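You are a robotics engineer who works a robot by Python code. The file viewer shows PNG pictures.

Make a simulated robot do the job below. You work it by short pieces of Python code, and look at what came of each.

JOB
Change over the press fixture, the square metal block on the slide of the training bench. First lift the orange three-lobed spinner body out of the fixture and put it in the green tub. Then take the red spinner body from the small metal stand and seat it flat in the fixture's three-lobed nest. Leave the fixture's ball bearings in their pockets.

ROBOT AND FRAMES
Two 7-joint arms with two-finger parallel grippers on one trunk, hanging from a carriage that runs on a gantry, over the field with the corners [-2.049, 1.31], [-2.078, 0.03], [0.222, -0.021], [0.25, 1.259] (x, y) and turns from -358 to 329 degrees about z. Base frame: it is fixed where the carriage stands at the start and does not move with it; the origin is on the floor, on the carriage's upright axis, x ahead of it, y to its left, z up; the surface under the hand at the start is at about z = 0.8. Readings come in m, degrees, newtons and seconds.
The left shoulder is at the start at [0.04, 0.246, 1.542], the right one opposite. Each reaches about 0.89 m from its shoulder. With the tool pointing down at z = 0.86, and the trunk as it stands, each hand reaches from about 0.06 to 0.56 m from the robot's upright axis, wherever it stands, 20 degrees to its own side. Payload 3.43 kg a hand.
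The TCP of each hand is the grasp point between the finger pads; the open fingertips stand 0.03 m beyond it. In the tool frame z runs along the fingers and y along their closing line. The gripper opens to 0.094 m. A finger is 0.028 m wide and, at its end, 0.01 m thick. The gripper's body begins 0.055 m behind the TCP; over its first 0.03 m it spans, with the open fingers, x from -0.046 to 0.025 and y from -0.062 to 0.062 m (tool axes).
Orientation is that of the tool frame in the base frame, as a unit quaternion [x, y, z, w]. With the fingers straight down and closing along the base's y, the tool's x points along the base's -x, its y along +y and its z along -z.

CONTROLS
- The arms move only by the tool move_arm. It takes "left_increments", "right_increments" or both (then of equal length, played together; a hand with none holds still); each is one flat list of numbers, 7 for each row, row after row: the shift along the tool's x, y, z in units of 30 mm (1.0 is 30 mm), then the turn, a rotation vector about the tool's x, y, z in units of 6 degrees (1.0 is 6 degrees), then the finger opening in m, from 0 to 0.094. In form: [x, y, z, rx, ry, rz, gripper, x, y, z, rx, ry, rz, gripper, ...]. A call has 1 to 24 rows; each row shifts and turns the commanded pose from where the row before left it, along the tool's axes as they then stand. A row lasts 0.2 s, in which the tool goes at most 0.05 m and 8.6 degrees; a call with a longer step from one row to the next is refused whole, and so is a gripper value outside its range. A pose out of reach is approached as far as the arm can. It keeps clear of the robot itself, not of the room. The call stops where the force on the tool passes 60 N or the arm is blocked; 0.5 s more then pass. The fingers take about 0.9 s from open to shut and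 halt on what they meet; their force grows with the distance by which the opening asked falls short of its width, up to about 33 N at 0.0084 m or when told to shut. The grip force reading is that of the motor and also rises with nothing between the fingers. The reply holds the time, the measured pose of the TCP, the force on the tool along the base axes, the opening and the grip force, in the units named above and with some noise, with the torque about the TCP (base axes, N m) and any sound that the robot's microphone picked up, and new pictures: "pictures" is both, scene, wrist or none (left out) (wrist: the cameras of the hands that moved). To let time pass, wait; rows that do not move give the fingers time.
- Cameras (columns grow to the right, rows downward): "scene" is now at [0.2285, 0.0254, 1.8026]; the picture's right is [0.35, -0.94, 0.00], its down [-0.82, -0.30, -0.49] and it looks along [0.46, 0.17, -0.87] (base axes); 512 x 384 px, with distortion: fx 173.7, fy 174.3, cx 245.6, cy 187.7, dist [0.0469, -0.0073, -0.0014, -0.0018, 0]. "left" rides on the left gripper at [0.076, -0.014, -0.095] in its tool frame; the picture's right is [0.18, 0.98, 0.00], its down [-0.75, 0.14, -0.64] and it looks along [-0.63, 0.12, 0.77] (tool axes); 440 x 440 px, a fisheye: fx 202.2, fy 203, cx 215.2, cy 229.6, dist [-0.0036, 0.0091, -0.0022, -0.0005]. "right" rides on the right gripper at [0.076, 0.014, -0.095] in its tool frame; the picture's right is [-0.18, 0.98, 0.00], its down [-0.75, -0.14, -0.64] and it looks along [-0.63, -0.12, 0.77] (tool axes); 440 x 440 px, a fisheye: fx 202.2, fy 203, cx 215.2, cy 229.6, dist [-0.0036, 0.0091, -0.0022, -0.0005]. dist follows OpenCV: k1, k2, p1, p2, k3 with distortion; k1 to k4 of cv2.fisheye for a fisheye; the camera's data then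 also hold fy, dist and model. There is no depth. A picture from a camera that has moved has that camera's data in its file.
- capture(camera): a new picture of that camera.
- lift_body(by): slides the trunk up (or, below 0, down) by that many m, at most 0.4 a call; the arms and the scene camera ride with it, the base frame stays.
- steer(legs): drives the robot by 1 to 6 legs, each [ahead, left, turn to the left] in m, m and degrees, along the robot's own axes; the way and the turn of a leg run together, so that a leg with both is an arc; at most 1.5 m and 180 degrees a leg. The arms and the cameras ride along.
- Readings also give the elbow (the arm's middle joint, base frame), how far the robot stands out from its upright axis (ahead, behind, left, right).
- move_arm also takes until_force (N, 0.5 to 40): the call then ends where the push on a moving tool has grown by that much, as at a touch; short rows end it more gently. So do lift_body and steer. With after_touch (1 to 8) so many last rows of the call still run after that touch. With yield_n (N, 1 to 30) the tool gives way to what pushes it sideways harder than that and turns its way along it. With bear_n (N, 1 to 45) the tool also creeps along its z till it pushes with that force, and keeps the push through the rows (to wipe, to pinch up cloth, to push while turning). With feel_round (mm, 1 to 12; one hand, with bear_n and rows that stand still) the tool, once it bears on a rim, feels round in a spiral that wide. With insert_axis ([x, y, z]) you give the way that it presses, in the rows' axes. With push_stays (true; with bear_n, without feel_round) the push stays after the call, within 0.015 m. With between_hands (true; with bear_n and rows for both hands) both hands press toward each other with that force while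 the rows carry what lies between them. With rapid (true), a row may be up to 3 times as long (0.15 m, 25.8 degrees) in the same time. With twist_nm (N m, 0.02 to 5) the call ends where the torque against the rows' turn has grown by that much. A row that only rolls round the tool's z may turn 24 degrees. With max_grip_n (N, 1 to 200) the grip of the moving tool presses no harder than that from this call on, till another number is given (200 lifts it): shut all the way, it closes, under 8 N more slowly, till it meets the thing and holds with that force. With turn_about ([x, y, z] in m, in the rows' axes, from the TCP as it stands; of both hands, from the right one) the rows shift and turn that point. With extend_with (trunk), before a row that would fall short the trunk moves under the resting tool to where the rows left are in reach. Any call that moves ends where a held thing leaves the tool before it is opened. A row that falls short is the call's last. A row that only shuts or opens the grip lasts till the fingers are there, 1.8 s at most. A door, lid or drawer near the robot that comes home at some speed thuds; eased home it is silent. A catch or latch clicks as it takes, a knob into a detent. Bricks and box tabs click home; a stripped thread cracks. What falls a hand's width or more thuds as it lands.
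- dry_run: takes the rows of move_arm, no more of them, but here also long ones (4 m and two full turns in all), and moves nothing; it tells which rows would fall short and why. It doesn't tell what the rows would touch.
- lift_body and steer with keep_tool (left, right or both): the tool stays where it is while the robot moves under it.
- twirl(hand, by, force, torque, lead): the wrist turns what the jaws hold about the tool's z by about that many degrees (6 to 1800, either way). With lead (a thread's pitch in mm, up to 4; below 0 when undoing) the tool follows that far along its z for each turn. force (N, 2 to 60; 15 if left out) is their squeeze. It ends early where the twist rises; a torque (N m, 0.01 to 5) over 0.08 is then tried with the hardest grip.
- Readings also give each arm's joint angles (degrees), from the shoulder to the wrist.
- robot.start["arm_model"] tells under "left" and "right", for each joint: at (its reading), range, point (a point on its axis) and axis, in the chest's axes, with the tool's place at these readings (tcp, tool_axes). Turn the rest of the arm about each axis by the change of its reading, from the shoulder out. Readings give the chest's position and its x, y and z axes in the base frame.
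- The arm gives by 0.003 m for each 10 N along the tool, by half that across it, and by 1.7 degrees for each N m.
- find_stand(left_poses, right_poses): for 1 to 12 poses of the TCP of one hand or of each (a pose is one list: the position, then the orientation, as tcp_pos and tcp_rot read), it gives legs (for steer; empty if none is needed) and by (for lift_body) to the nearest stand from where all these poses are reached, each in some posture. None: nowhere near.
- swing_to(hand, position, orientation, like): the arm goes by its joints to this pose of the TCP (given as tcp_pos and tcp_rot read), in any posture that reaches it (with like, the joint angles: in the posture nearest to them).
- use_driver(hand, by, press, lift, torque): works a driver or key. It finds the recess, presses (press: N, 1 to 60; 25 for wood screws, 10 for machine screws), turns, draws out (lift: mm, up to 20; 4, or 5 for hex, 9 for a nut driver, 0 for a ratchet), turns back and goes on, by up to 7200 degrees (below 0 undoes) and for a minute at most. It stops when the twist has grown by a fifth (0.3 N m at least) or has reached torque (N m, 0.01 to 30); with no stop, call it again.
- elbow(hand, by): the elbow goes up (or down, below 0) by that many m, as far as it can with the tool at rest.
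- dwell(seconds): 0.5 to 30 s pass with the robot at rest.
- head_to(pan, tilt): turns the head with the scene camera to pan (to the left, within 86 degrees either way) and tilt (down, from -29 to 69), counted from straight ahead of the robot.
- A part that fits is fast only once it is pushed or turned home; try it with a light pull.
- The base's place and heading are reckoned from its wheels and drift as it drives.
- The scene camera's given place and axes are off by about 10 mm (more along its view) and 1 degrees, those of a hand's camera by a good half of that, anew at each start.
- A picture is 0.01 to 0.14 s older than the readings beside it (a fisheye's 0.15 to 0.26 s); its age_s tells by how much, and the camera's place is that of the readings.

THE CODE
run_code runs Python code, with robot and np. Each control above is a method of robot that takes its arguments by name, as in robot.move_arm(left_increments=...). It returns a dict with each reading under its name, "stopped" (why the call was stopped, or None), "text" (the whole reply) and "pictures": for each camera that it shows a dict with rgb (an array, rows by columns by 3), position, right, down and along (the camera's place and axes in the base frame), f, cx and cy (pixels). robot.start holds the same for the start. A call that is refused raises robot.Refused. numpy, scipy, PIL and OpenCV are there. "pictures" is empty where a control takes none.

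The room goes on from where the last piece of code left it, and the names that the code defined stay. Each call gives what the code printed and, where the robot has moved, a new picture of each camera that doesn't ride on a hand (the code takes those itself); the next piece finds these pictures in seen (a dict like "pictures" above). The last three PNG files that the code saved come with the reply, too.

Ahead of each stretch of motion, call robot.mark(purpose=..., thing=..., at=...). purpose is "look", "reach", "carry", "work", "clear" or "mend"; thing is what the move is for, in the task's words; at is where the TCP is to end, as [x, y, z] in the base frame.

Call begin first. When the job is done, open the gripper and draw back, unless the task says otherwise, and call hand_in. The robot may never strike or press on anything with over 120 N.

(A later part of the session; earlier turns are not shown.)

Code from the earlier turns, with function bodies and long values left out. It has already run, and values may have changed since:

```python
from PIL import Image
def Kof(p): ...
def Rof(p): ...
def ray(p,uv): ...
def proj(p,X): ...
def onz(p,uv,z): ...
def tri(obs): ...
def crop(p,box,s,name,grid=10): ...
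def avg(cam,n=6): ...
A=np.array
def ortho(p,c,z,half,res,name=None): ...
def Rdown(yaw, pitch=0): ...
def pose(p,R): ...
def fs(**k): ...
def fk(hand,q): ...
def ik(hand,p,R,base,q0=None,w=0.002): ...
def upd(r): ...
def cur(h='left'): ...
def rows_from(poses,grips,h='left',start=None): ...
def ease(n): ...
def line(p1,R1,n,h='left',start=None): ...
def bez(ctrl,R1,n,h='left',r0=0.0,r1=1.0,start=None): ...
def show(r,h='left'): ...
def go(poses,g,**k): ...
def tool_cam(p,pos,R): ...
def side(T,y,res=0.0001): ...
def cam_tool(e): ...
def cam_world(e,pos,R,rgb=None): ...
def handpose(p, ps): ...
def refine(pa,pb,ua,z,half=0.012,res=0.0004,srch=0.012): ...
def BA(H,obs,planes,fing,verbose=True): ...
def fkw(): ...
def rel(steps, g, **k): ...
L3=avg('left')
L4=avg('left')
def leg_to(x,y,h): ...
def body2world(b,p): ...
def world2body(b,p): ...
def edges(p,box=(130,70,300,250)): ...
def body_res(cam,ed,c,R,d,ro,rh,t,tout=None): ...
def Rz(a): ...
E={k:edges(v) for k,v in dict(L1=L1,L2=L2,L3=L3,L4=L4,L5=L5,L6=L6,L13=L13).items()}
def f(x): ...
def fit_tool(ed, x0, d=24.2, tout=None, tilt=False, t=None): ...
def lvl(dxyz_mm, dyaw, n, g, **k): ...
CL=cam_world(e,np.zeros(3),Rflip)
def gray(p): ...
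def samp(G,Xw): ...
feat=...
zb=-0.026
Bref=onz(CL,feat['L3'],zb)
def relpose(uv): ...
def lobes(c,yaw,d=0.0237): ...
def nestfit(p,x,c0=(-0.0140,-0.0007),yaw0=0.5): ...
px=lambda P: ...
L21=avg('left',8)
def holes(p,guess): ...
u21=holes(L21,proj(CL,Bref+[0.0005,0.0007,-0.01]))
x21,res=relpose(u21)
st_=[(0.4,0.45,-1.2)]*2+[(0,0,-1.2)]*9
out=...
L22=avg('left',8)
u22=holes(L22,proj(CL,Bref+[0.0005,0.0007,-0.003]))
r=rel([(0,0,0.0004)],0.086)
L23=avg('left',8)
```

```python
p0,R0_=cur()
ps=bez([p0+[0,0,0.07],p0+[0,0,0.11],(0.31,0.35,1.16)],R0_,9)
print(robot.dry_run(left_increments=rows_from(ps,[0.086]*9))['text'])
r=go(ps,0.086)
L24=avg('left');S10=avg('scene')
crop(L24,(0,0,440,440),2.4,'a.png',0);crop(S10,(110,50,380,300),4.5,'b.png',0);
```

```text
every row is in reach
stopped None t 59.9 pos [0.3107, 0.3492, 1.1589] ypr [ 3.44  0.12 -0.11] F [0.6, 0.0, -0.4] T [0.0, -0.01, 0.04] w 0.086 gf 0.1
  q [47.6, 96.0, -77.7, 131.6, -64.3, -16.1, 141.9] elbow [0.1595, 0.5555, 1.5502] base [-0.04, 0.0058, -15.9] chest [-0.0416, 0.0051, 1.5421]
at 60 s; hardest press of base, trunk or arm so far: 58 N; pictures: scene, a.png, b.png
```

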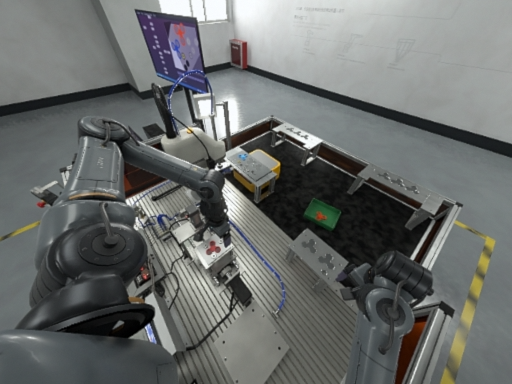

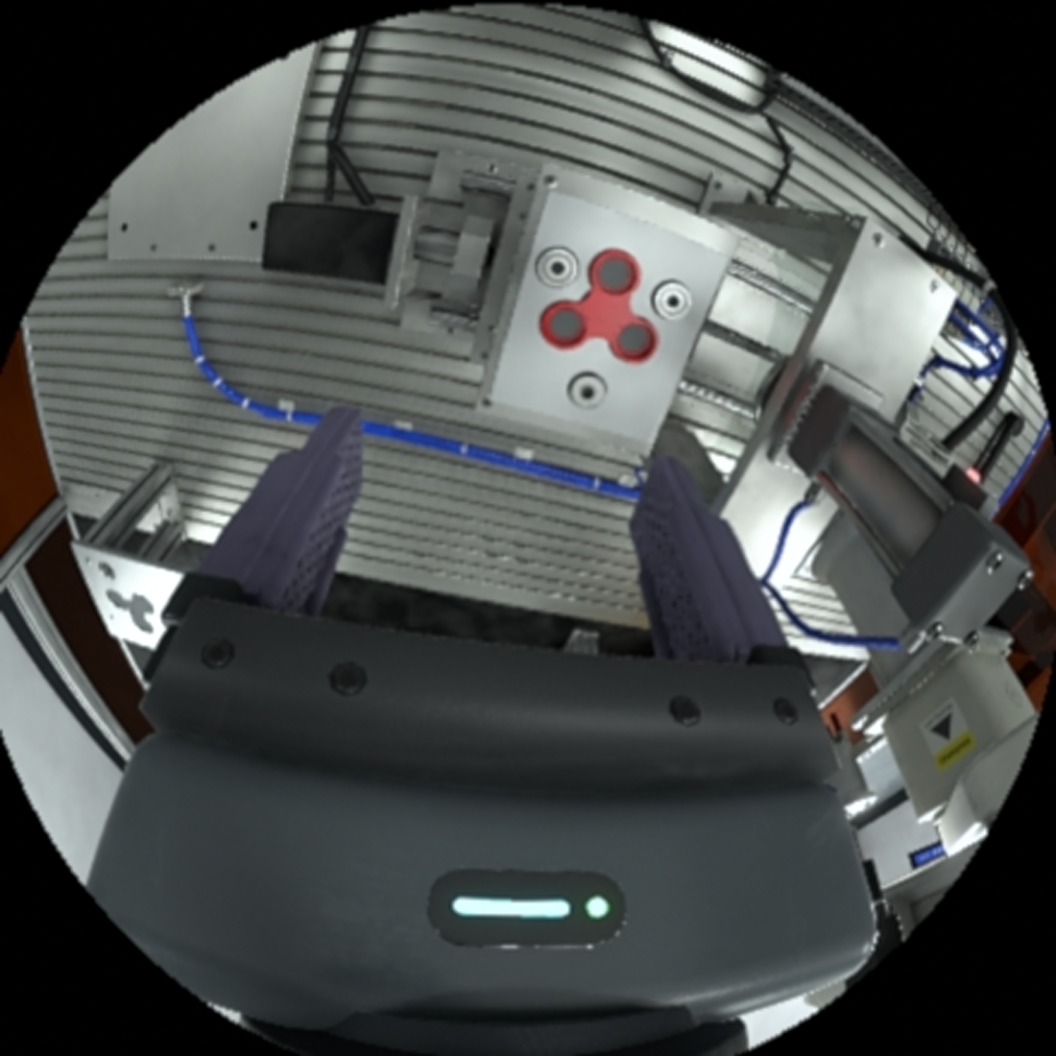

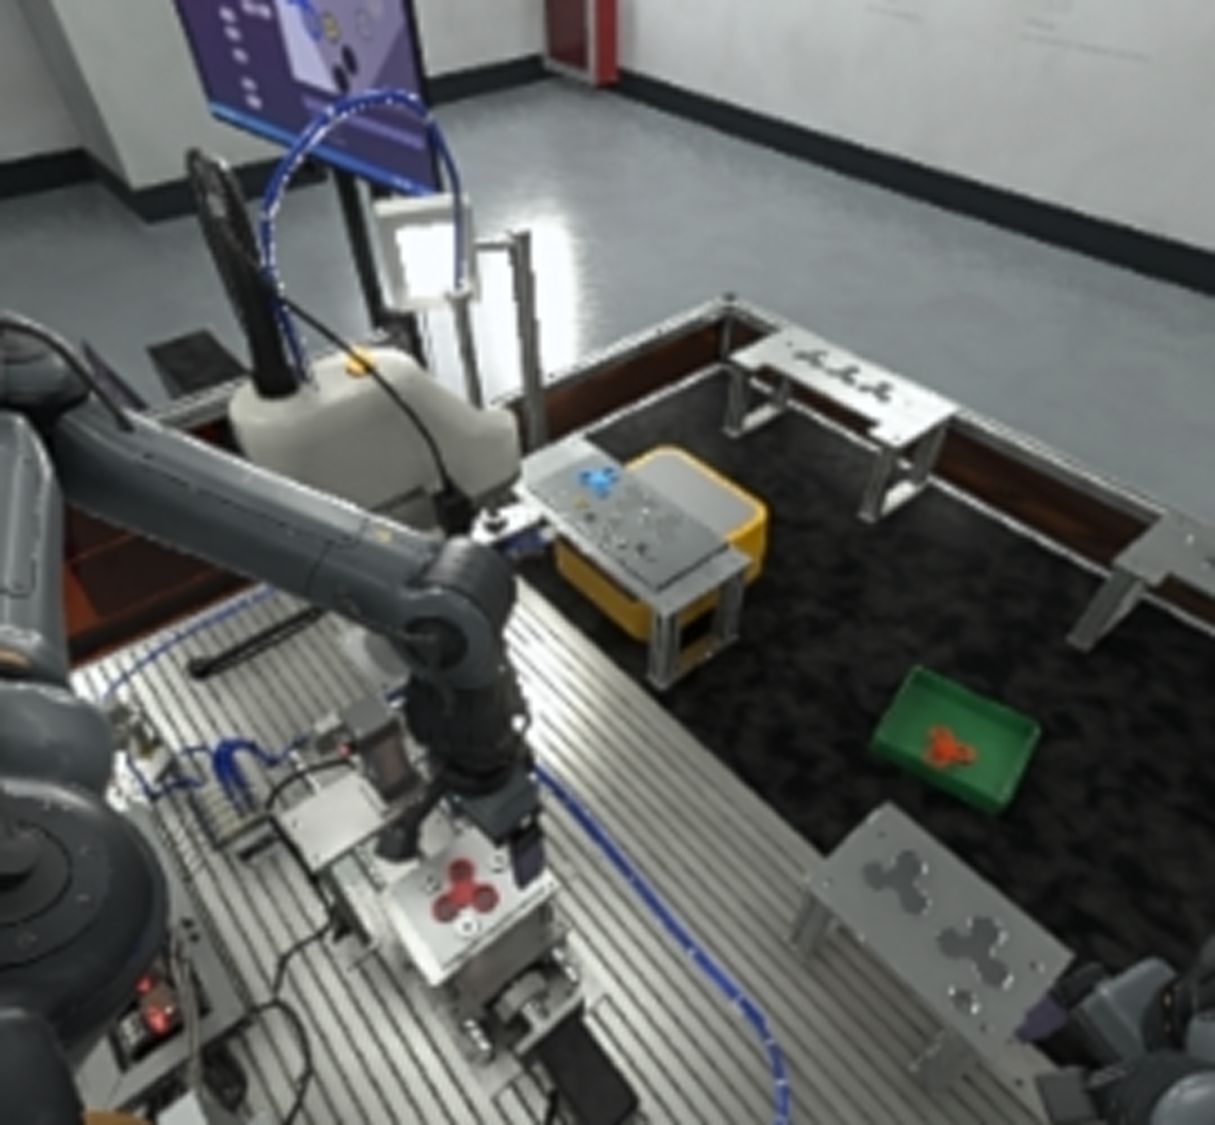

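Request:
hand_in()

```text
Handed in.
```

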